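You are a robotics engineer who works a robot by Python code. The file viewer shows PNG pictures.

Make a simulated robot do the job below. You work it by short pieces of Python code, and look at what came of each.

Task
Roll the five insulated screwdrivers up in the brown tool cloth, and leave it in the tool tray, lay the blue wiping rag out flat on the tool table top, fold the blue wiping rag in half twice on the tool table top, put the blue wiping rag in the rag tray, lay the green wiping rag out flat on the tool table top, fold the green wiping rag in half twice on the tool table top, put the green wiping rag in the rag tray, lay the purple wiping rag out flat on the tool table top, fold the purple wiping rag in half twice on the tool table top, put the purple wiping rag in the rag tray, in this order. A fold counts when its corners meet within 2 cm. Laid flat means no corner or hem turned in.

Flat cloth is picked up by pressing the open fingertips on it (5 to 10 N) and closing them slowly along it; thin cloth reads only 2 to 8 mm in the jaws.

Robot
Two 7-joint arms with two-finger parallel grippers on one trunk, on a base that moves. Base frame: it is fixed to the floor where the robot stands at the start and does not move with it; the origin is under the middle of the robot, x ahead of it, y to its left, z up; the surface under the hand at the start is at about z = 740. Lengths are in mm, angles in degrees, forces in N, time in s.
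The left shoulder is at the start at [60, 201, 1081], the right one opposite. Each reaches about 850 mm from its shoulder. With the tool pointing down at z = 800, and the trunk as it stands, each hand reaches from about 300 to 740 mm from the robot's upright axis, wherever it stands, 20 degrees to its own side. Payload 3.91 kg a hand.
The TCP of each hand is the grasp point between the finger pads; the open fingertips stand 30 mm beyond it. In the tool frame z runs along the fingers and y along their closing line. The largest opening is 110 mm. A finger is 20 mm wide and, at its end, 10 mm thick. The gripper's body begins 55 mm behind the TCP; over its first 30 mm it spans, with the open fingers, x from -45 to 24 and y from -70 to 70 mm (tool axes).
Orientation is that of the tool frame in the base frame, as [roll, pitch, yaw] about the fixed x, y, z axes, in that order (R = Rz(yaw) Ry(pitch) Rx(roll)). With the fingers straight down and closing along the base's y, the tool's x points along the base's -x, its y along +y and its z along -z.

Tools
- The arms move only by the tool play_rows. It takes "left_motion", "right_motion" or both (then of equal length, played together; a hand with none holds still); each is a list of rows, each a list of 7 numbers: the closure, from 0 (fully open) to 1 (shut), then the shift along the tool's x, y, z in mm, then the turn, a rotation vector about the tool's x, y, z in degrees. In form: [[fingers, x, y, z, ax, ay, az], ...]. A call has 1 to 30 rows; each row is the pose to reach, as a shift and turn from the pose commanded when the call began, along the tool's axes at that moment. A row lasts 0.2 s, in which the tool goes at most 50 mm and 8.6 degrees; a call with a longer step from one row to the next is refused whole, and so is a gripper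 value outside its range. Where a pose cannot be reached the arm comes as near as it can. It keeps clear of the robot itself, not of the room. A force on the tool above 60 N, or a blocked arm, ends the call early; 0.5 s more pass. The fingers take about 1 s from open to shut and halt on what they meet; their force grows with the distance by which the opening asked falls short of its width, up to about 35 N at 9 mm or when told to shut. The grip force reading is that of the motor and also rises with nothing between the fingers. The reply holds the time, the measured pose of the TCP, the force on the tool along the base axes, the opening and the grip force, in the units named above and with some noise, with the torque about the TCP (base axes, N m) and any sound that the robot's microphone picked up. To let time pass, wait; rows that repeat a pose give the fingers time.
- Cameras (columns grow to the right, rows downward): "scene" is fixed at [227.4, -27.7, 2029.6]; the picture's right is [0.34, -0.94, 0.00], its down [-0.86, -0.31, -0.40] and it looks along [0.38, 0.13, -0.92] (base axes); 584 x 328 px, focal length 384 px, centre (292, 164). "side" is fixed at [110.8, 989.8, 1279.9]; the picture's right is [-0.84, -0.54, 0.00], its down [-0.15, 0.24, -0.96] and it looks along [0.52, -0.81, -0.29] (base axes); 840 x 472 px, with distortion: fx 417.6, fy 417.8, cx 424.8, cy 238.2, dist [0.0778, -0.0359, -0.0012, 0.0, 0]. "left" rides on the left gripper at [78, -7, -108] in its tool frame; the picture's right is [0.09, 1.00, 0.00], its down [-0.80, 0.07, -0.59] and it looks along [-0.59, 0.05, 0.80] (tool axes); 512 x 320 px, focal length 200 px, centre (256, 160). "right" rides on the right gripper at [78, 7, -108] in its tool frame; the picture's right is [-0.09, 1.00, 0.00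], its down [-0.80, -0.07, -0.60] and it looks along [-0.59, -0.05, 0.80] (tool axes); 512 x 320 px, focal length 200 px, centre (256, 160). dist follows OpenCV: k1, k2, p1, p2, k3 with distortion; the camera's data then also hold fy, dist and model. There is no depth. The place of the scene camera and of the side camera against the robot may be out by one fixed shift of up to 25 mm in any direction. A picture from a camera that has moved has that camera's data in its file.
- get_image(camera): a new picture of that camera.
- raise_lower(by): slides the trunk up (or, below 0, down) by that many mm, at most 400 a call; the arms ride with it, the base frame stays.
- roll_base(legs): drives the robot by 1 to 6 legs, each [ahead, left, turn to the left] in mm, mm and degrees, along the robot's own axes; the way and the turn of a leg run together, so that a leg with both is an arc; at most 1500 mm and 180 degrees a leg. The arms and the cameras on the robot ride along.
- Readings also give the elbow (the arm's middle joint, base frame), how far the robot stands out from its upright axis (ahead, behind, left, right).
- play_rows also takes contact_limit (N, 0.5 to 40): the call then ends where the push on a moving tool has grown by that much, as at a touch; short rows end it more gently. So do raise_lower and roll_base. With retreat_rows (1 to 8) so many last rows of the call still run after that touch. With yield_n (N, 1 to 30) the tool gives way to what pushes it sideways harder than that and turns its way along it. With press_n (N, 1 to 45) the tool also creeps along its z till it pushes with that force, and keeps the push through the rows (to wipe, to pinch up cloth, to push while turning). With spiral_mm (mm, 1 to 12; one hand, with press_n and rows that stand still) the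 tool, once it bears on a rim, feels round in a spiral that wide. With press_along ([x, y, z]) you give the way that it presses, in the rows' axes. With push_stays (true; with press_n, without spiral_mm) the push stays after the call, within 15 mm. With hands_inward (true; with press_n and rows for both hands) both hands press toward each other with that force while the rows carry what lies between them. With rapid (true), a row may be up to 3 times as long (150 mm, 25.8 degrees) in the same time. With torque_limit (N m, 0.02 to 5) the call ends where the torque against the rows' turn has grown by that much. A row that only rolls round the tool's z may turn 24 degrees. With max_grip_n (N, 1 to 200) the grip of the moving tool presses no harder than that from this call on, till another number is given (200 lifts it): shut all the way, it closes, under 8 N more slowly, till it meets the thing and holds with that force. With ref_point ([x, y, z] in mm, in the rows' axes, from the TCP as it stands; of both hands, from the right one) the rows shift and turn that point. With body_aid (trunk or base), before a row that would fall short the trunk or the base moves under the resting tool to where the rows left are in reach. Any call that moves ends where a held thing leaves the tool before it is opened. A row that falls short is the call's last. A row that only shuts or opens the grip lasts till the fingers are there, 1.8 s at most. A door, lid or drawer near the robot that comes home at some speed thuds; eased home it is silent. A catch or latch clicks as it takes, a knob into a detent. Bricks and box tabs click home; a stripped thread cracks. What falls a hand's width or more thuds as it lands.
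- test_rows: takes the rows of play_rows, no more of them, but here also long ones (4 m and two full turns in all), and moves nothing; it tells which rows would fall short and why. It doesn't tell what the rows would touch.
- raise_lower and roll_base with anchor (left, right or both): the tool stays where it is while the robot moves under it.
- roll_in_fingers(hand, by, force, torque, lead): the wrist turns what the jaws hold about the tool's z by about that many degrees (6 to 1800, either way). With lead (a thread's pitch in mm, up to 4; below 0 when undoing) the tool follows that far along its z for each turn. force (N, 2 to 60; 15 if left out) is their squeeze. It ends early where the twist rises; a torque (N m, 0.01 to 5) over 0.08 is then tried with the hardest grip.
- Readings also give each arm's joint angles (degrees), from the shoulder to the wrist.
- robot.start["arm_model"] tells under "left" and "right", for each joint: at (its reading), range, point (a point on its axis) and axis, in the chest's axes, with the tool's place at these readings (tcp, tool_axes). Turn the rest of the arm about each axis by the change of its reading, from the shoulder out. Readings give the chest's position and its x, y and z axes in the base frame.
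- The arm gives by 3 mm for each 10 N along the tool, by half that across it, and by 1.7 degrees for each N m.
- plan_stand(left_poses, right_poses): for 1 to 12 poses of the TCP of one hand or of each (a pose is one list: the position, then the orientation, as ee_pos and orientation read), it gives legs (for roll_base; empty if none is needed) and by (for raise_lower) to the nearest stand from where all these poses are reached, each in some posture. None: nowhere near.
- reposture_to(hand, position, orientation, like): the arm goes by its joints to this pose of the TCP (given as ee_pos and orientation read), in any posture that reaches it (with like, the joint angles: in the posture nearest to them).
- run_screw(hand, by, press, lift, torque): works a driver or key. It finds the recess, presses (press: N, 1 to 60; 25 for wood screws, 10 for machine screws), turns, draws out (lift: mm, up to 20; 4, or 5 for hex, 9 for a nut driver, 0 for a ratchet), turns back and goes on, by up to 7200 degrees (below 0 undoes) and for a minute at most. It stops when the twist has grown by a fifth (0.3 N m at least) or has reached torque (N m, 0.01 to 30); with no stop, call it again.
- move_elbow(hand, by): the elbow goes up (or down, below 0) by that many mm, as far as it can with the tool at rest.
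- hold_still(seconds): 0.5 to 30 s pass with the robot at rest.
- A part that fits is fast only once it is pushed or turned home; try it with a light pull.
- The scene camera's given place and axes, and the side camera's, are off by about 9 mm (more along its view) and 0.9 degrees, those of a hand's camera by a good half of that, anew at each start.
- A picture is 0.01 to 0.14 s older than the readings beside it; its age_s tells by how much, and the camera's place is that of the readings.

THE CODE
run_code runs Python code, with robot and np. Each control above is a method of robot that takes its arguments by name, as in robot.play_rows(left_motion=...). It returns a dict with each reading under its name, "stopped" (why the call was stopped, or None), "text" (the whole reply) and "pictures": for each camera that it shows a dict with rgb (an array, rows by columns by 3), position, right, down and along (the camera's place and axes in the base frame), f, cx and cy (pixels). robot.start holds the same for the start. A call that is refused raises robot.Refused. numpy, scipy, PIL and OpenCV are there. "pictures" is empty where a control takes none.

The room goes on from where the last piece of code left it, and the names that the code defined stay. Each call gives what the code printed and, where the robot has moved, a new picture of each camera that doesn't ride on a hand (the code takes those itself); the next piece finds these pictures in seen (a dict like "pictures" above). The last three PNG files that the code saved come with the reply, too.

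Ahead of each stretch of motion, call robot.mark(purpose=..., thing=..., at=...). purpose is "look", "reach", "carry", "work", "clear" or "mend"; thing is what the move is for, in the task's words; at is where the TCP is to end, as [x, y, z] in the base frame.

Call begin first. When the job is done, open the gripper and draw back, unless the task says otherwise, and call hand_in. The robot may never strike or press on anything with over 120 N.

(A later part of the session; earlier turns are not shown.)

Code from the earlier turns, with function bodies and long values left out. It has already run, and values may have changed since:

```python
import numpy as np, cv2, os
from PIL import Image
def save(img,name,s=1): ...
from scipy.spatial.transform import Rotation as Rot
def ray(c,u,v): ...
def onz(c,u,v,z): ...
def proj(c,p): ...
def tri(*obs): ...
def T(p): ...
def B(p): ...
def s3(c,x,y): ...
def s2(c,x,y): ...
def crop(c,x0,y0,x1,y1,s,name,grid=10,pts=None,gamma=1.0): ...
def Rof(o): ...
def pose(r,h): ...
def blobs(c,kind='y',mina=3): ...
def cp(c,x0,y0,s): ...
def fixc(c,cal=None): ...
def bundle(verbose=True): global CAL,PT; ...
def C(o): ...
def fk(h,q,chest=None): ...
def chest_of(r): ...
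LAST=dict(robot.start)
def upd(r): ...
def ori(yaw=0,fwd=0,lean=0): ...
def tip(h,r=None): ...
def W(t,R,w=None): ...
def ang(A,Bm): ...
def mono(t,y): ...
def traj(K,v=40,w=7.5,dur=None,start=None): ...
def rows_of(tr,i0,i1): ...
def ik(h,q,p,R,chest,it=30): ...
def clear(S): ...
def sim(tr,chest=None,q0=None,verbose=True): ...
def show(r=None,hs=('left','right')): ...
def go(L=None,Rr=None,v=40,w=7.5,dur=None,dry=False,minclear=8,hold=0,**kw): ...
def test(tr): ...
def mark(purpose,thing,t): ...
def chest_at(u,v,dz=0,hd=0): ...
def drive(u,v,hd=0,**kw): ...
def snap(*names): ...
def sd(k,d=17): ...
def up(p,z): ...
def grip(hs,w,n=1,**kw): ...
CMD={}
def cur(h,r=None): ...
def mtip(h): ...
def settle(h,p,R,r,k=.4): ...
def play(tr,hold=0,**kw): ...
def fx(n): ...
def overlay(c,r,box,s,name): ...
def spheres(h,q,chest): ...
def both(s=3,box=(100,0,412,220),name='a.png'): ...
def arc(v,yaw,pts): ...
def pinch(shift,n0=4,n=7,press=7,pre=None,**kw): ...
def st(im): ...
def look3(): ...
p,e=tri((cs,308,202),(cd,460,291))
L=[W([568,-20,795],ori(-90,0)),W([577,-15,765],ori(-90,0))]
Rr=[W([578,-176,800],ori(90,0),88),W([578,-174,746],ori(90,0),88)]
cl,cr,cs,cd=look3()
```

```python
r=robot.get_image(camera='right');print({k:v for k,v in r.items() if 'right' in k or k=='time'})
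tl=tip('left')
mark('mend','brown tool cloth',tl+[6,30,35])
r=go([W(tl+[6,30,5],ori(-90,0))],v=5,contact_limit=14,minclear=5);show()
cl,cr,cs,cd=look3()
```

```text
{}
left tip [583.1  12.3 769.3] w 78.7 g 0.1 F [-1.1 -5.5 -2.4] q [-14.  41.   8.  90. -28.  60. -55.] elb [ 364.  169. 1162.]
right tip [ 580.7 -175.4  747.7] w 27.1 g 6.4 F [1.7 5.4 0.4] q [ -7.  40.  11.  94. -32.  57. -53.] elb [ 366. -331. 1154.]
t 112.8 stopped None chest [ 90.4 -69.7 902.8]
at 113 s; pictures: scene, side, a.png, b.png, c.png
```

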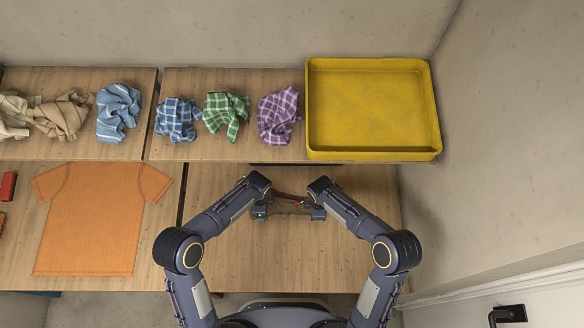

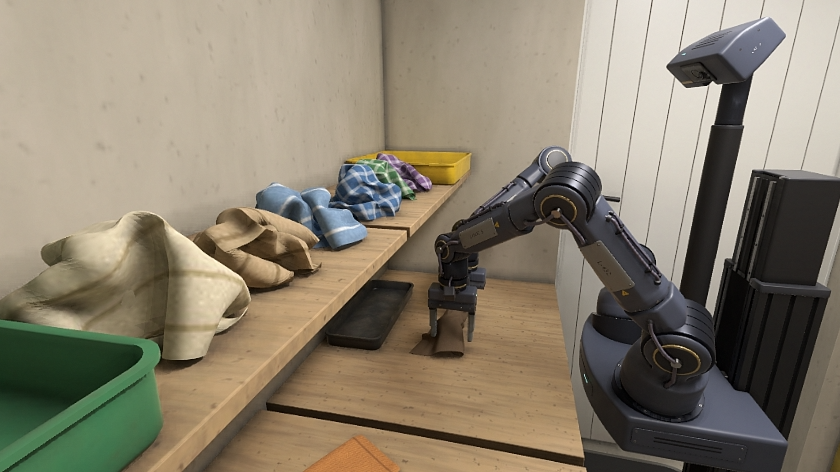

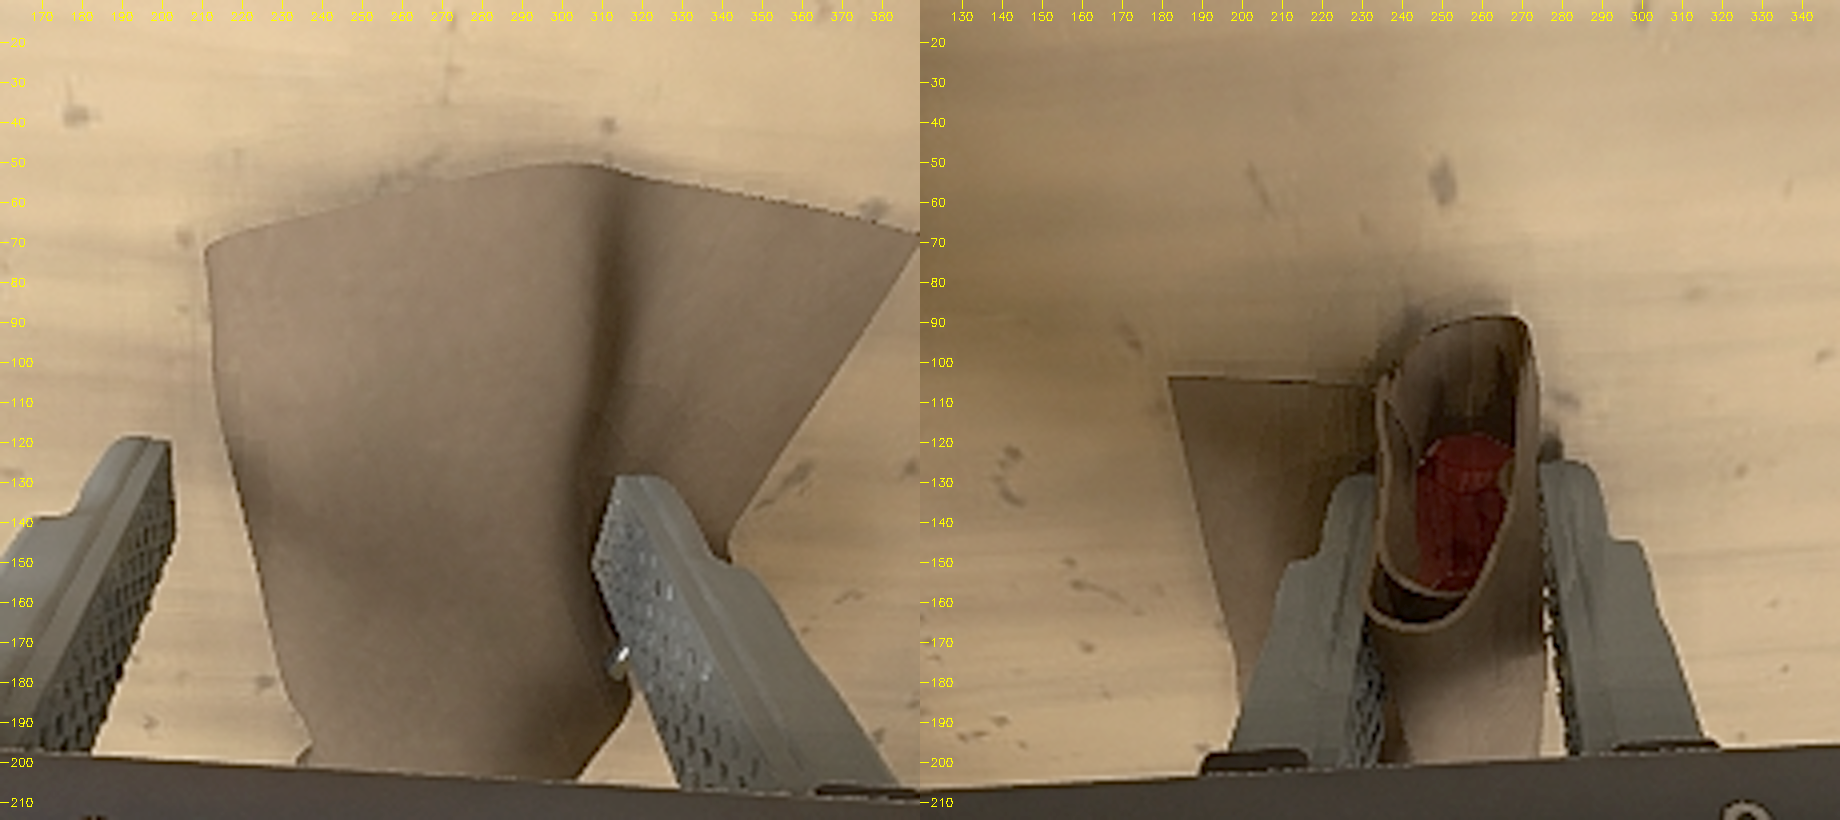

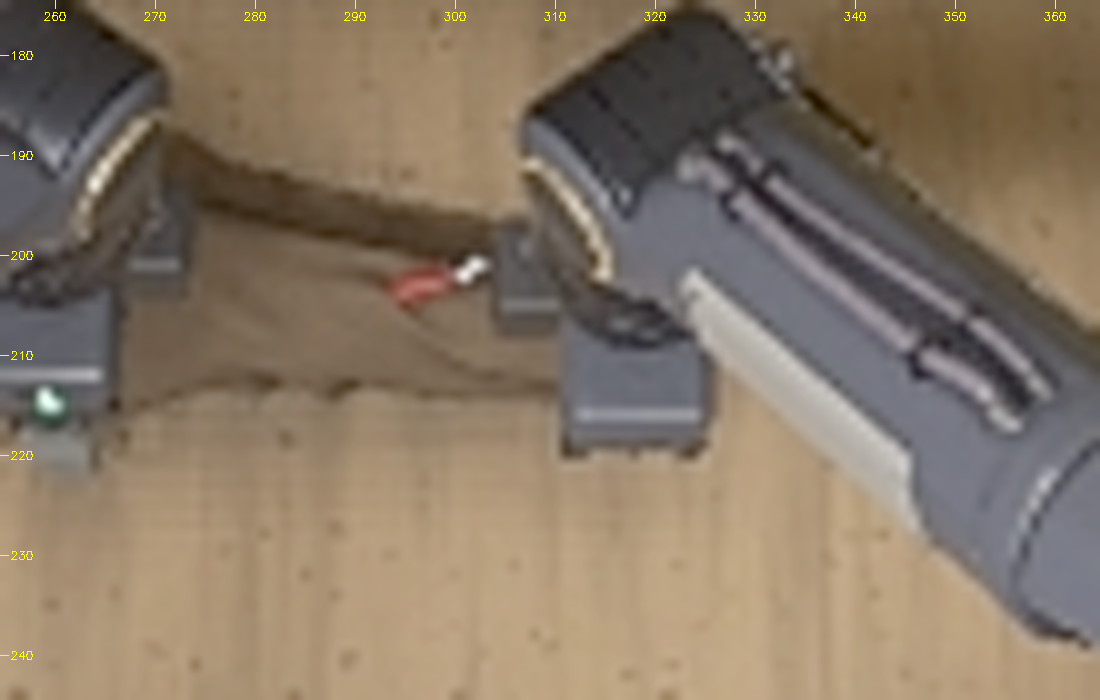

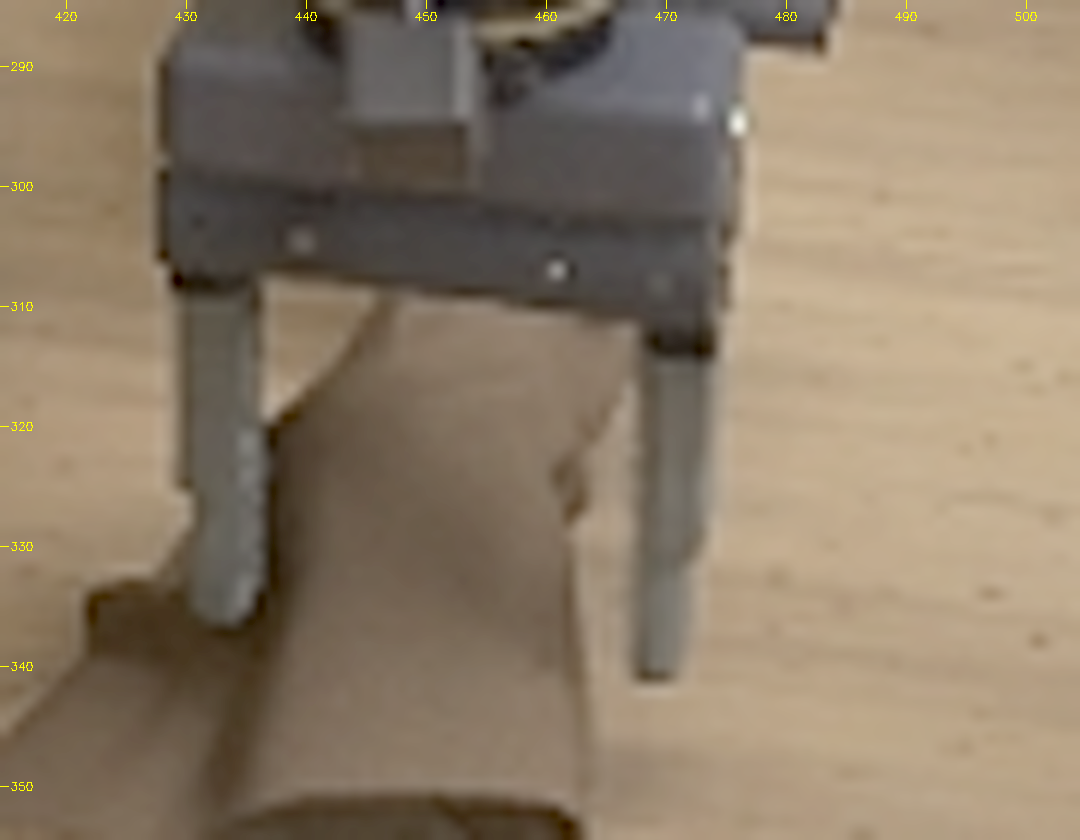

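```python
CMD['right']=cur('right',LAST)
mark('mend','brown tool cloth',[583,-148,777])
r=grip('right',42)
r=go(None,[W([583,-150,748],ori(90,0),42)],v=10,minclear=5)
r=go(None,[W([583,-150,748],ori(90,0),20)],dur=[5],hold=3,max_grip_n=22,minclear=5);show()
cl,cr,cs,cd=look3()
```

```text
left tip [584.5  14.3 768.3] w 78.8 g 0.1 F [-2.3  1.2  0.3] q [-14.  41.   7.  90. -28.  60. -55.] elb [ 362.  169. 1163.]
right tip [ 582.6 -148.7  746.9] w 29.6 g 19.7 F [ 2.3 -1.6 -0.9] q [-10.  43.  11.  91. -32.  58. -50.] elb [ 378. -319. 1145.]
t 118.2 stopped None chest [ 90.4 -69.6 902.8]
at 119 s; pictures: scene, side, a.png, b.png, c.png
```

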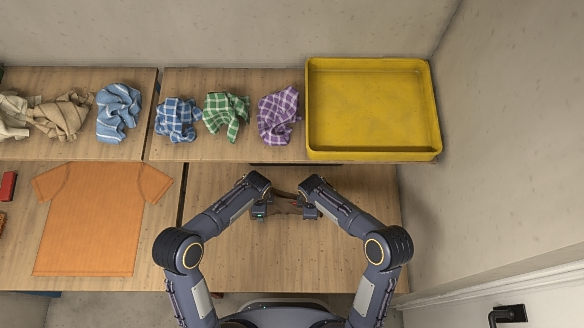

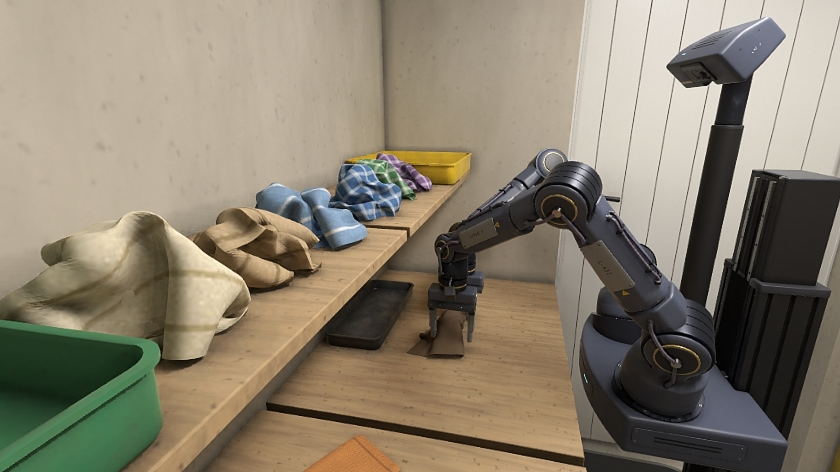

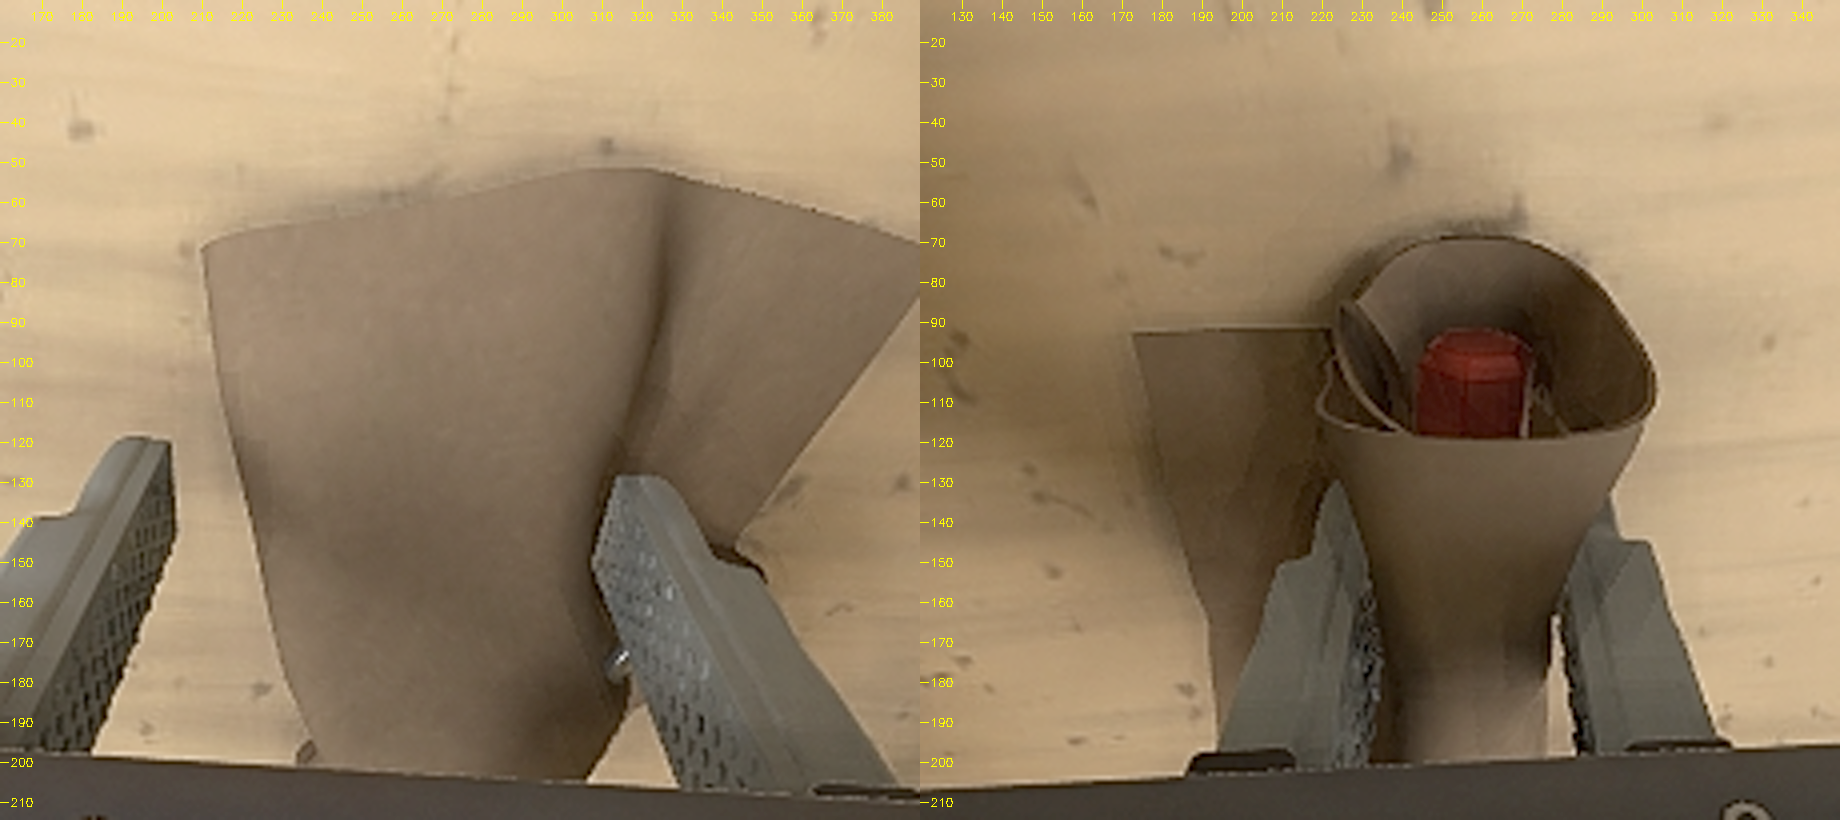

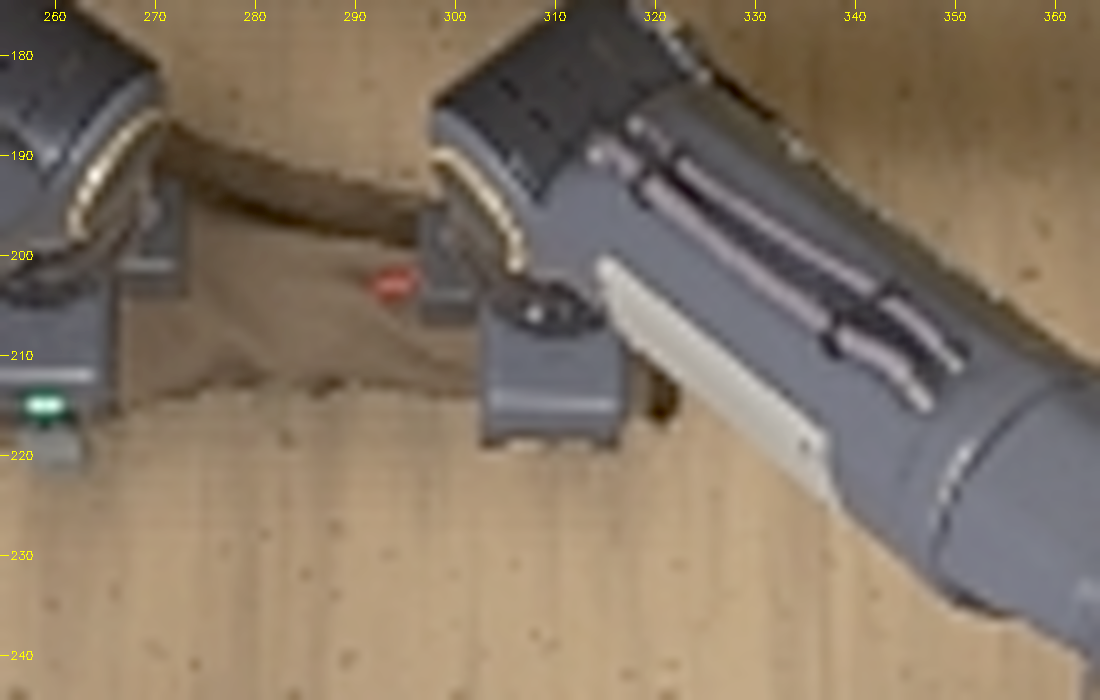

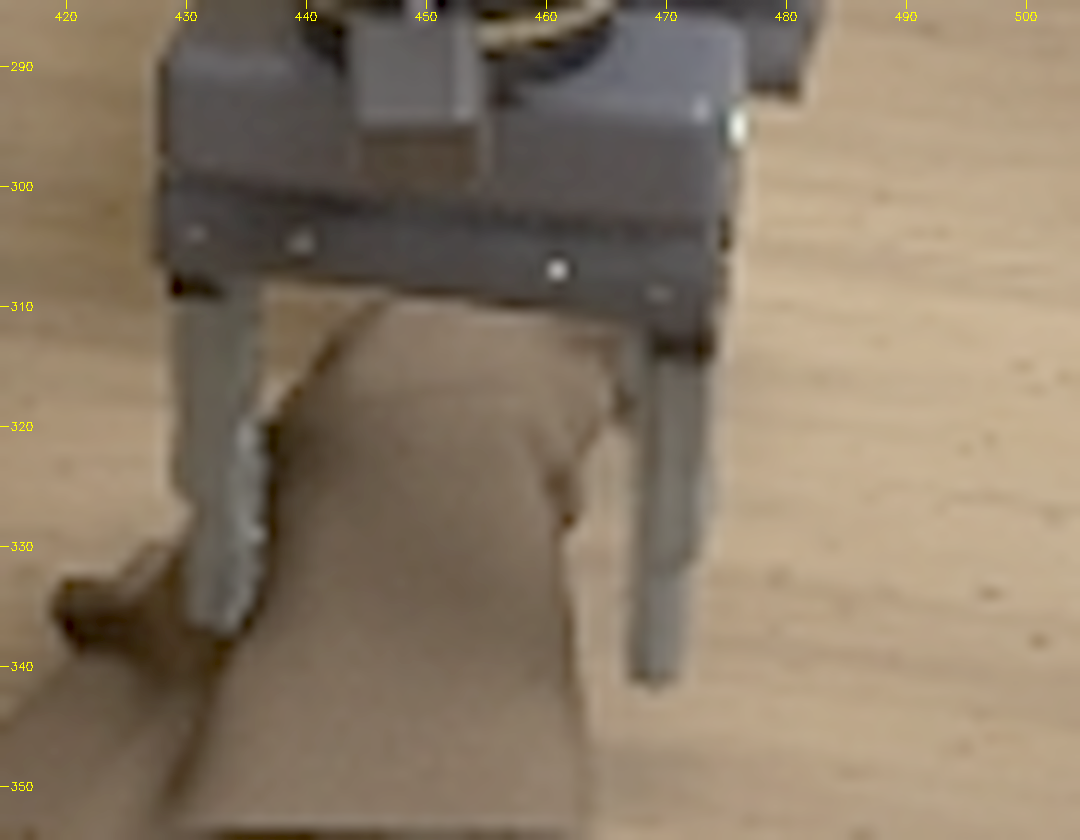

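```python
tl=tip('left')
mark('mend','brown tool cloth',tl+[4,15,31])
r=go([W(tl+[4,15,1],ori(-90,0))],v=3,contact_limit=25,minclear=5);show()
cl,cr,cs,cd=look3()
```

```text
left tip [586.5  26.  768.6] w 78.3 g 0.1 F [-4.6 -7.7 -0.7] q [-12.  40.   8.  90. -27.  60. -57.] elb [ 362.  178. 1162.]
right tip [ 584.6 -146.6  747.9] w 29.4 g 20.0 F [4.9 7.8 1.1] q [-10.  43.  11.  91. -32.  58. -50.] elb [ 382. -313. 1151.]
t 121.0 stopped None chest [ 90.4 -69.6 902.8]
at 121 s; pictures: scene, side, a.png, b.png, c.png
```

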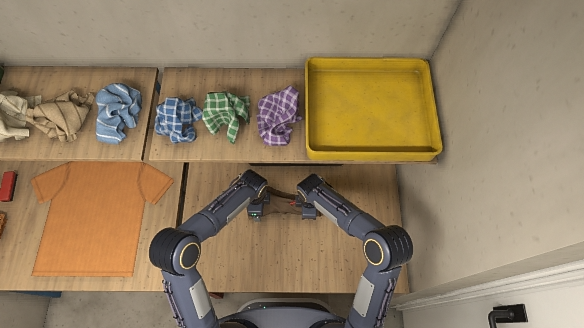

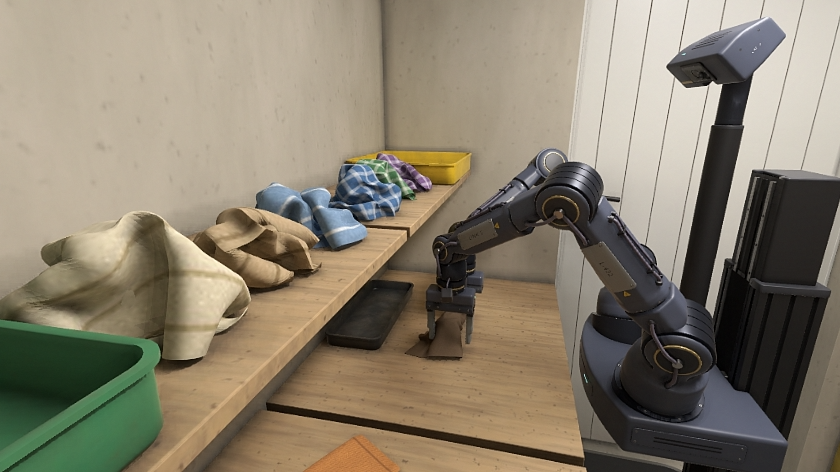

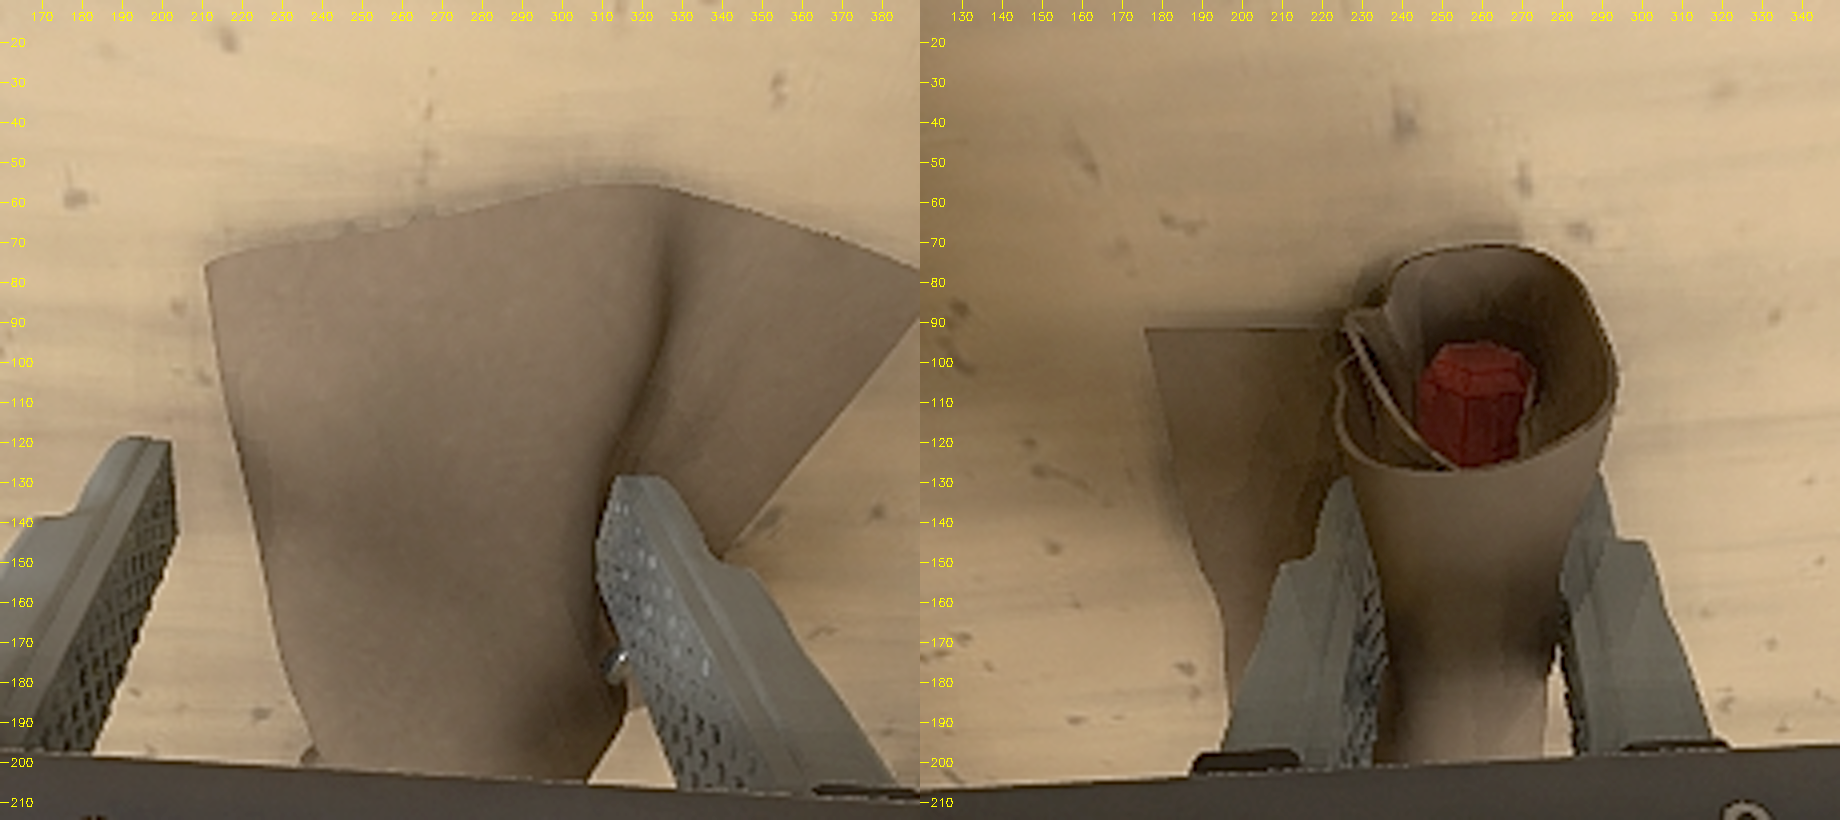

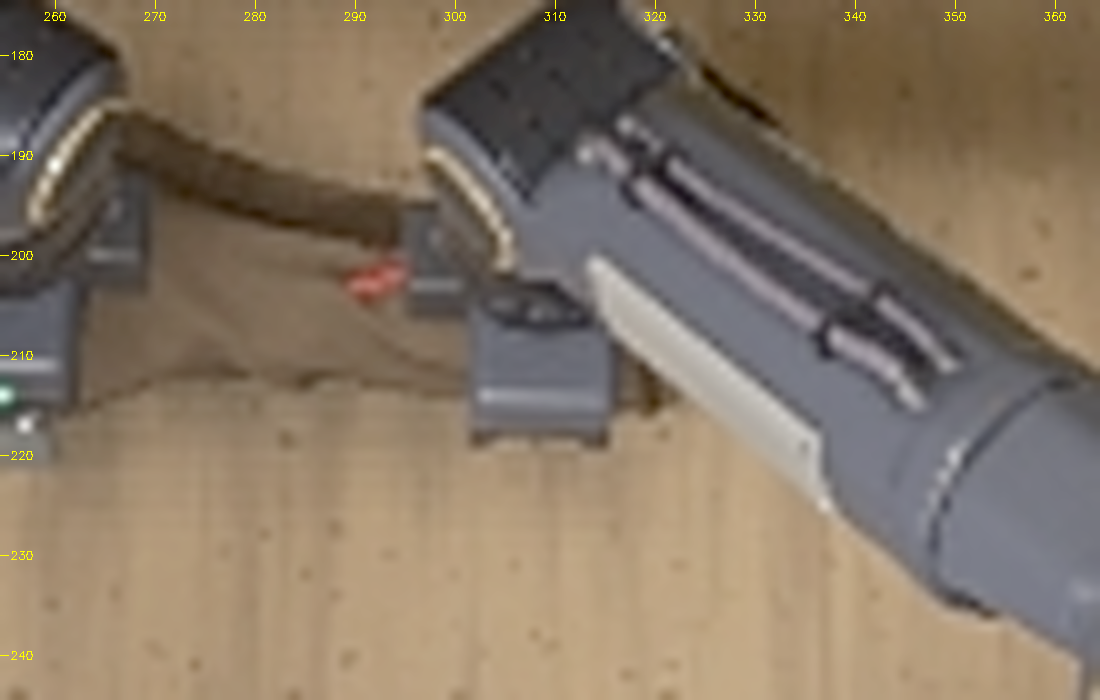

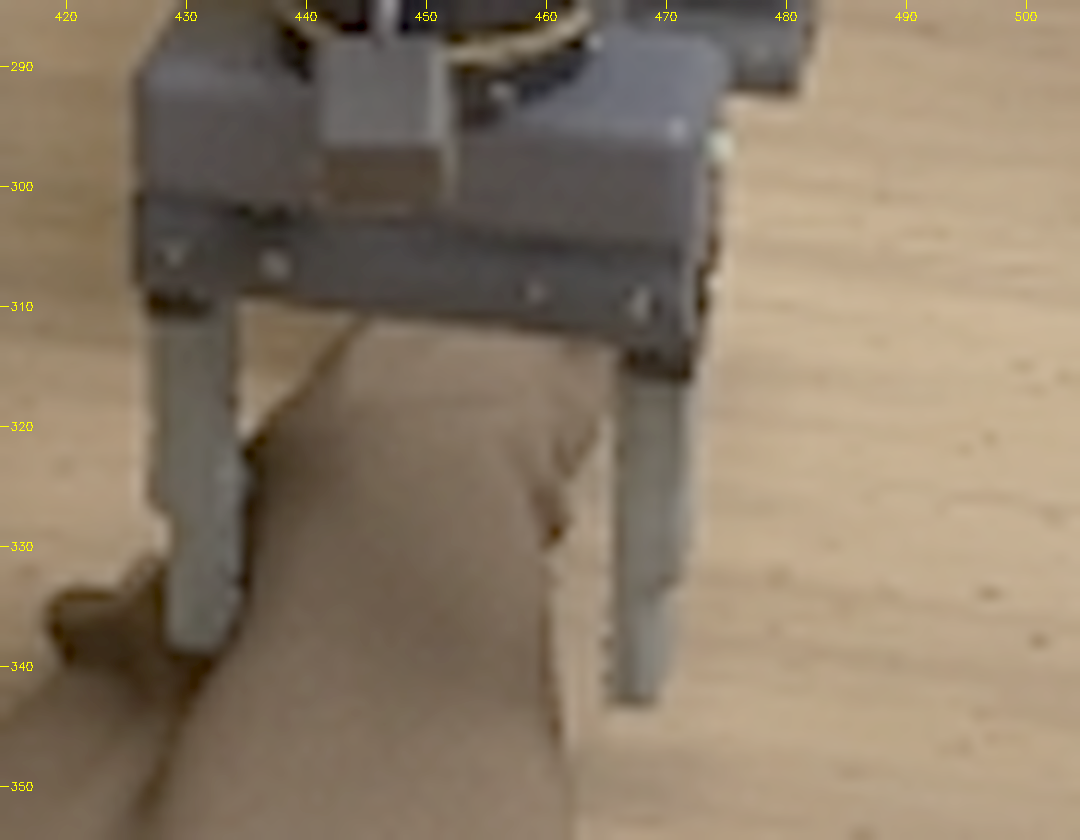

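```python
c_old=cl
mark('mend','brown tool cloth',tip('left')+[2,8,30])
r=grip('right',0,n=2,max_grip_n=200);show(hs=['right'])
tl=tip('left')
r=go([W(tl+[2,8,0],ori(-90,0))],v=2,contact_limit=25,minclear=5);show()
r=upd(robot.hold_still(seconds=3));show()
cl,cr,cs,cd=look3()
Image.fromarray(np.hstack([crop(c_old,295,150,335,195,16,None,gamma=.6),crop(cl,295,150,335,195,16,None,gamma=.6)])).save('c.png')
```

```text
right tip [ 584.3 -146.6  747.6] w 28.5 g 33.0 F [6.2 7.7 0.4] q [-11.  43.  11.  91. -32.  58. -50.] elb [ 377. -315. 1147.]
t 121.8 stopped None chest [ 90.4 -69.6 902.8]
left tip [585.9  28.4 769.5] w 78.1 g 0.2 F [ -8.2 -14.4  -2.1] q [-12.  40.   8.  90. -27.  60. -58.] elb [ 360.  184. 1157.]
right tip [ 583.5 -143.6  749.1] w 28.3 g 32.6 F [ 7.8 14.   1.3] q [-11.  43.  11.  91. -32.  58. -50.] elb [ 377. -312. 1148.]
t 123.7 stopped None chest [ 90.4 -69.6 902.8]
left tip [586.   28.5 769.5] w 78.1 g 0.0 F [ -7.4 -14.7  -1.9] q [-12.  40.   8.  90. -27.  60. -59.] elb [ 360.  184. 1157.]
right tip [ 583.6 -143.7  749.1] w 28.3 g 32.8 F [ 8.5 14.5  2.1] q [-11.  43.  11.  91. -32.  58. -50.] elb [ 377. -312. 1148.]
t 126.7 stopped None chest [ 90.4 -69.6 902.8]
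at 127 s; pictures: scene, side, a.png, b.png, c.png
```

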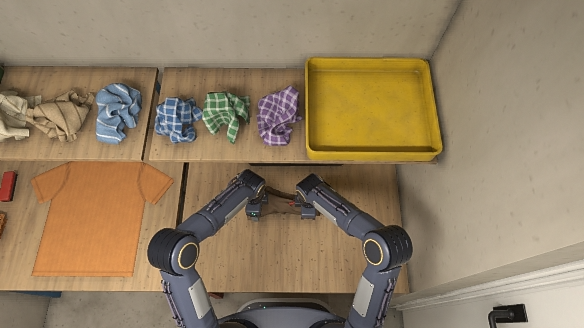

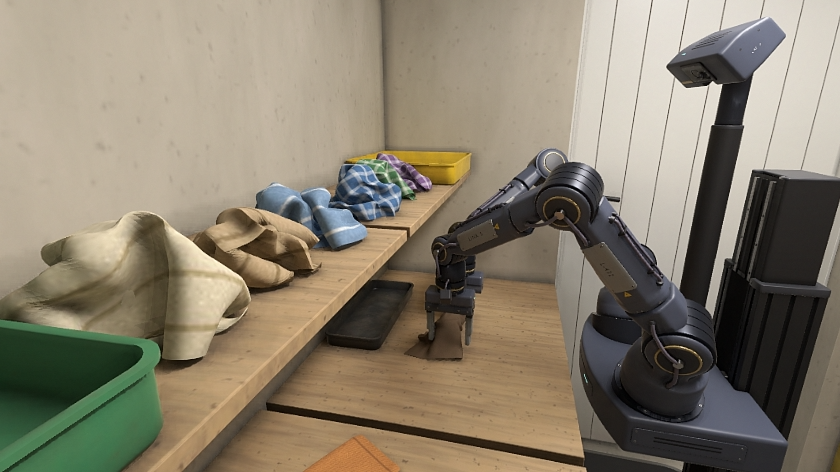

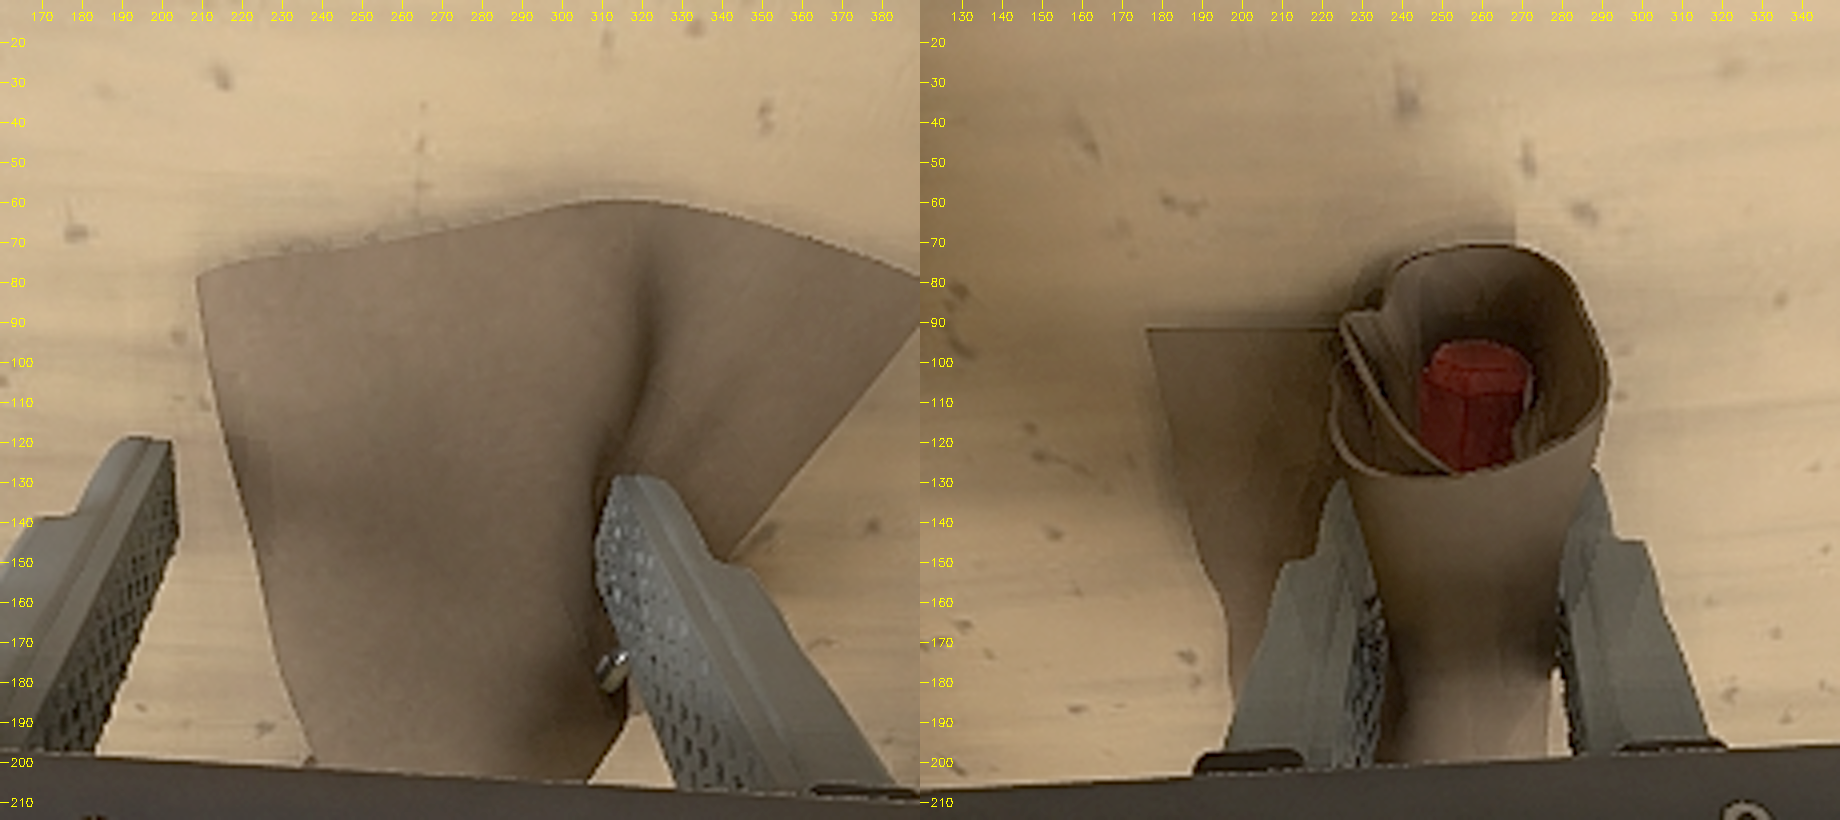

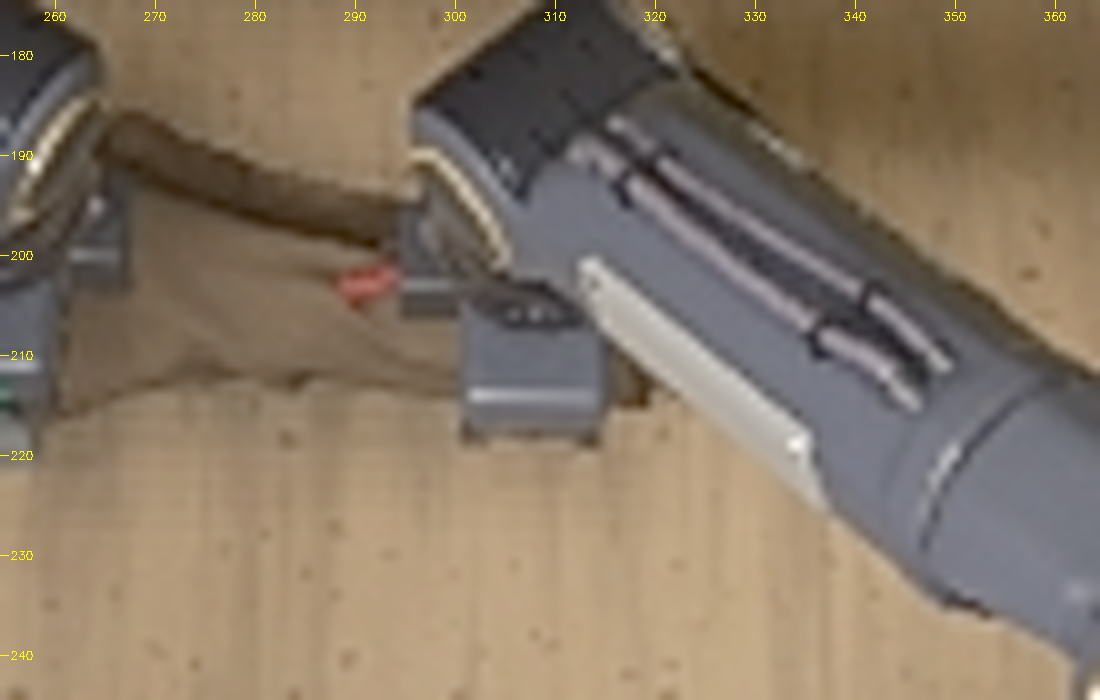

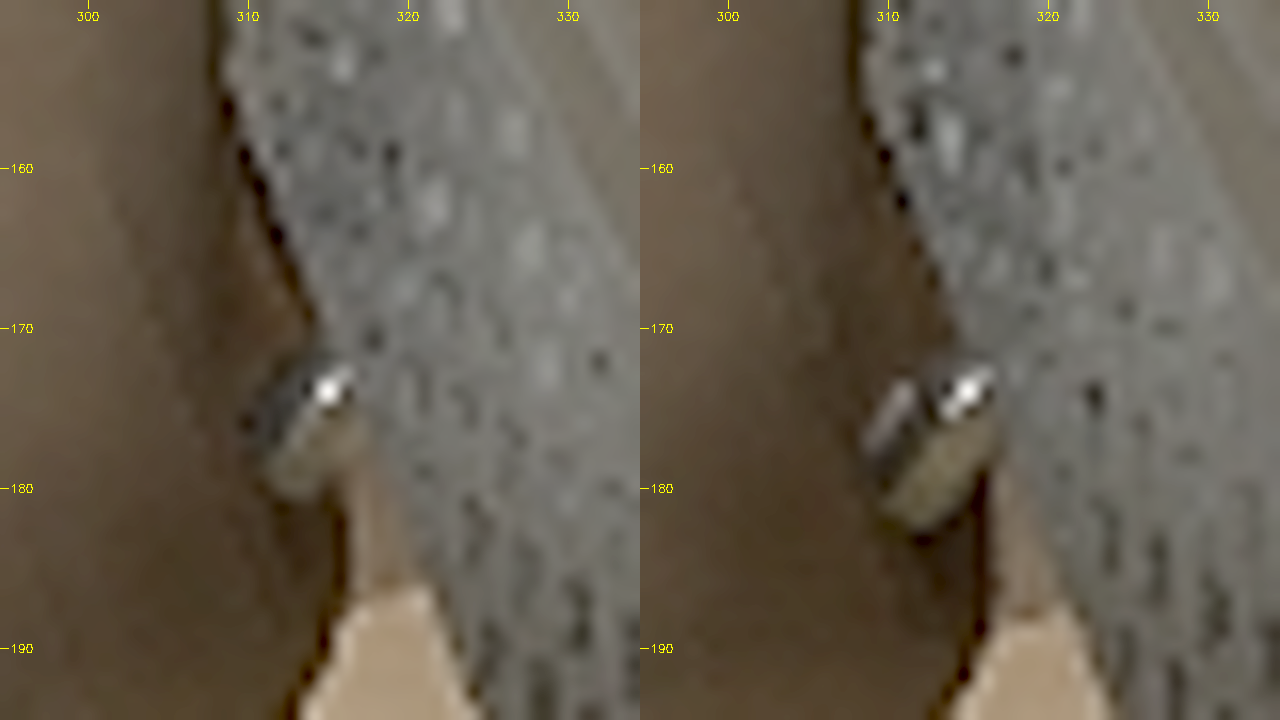

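```python
p,R=cur('left');S=p+R@np.array([-8,43,8.]);ax=np.array([.27,.96,.1]);ax/=np.linalg.norm(ax)
def about(p,R,S,ax,a,d):
    Q=Rot.from_rotvec(ax*np.radians(a)).as_matrix();return (S+Q@(p-S)+ax*d,Q@R,None)
L=[about(p,R,S,ax,10,3),about(p,R,S,ax,-12,7),about(p,R,S,ax,0,10)]
go(L,w=4,dry=True)
mark('mend','brown tool cloth',p+ax*10)
r=go(L,w=4,contact_limit=25,minclear=5);show()
c_old=cl
cl,cr,cs,cd=look3()
Image.fromarray(np.hstack([crop(c_old,295,150,335,195,16,None,gamma=.6),crop(cl,295,150,335,195,16,None,gamma=.6)])).save('c.png')
```

```text
sim left rows 12 clear (28, 'fore-shelf', 3) ikerr 0.2 q [-11.  40.   8.  90. -27.  60. -60.] elbow [ 360.  185. 1160.]
 arms (78, 'wrist/wrist', 3)
left tip [592.6  46.2 771.9] w 79.0 g 0.0 F [-0.4 -0.5 -0.2] q [-10.  40.   7.  89. -27.  60. -59.] elb [ 363.  191. 1158.]
right tip [ 581.4 -149.1  747.9] w 24.3 g 34.1 F [ 0.6  0.2 -0.4] q [-10.  43.  11.  91. -32.  59. -51.] elb [ 375. -316. 1148.]
t 129.6 stopped None chest [ 90.4 -69.6 902.8]
at 132 s; pictures: scene, side, a.png, b.png, c.png
```

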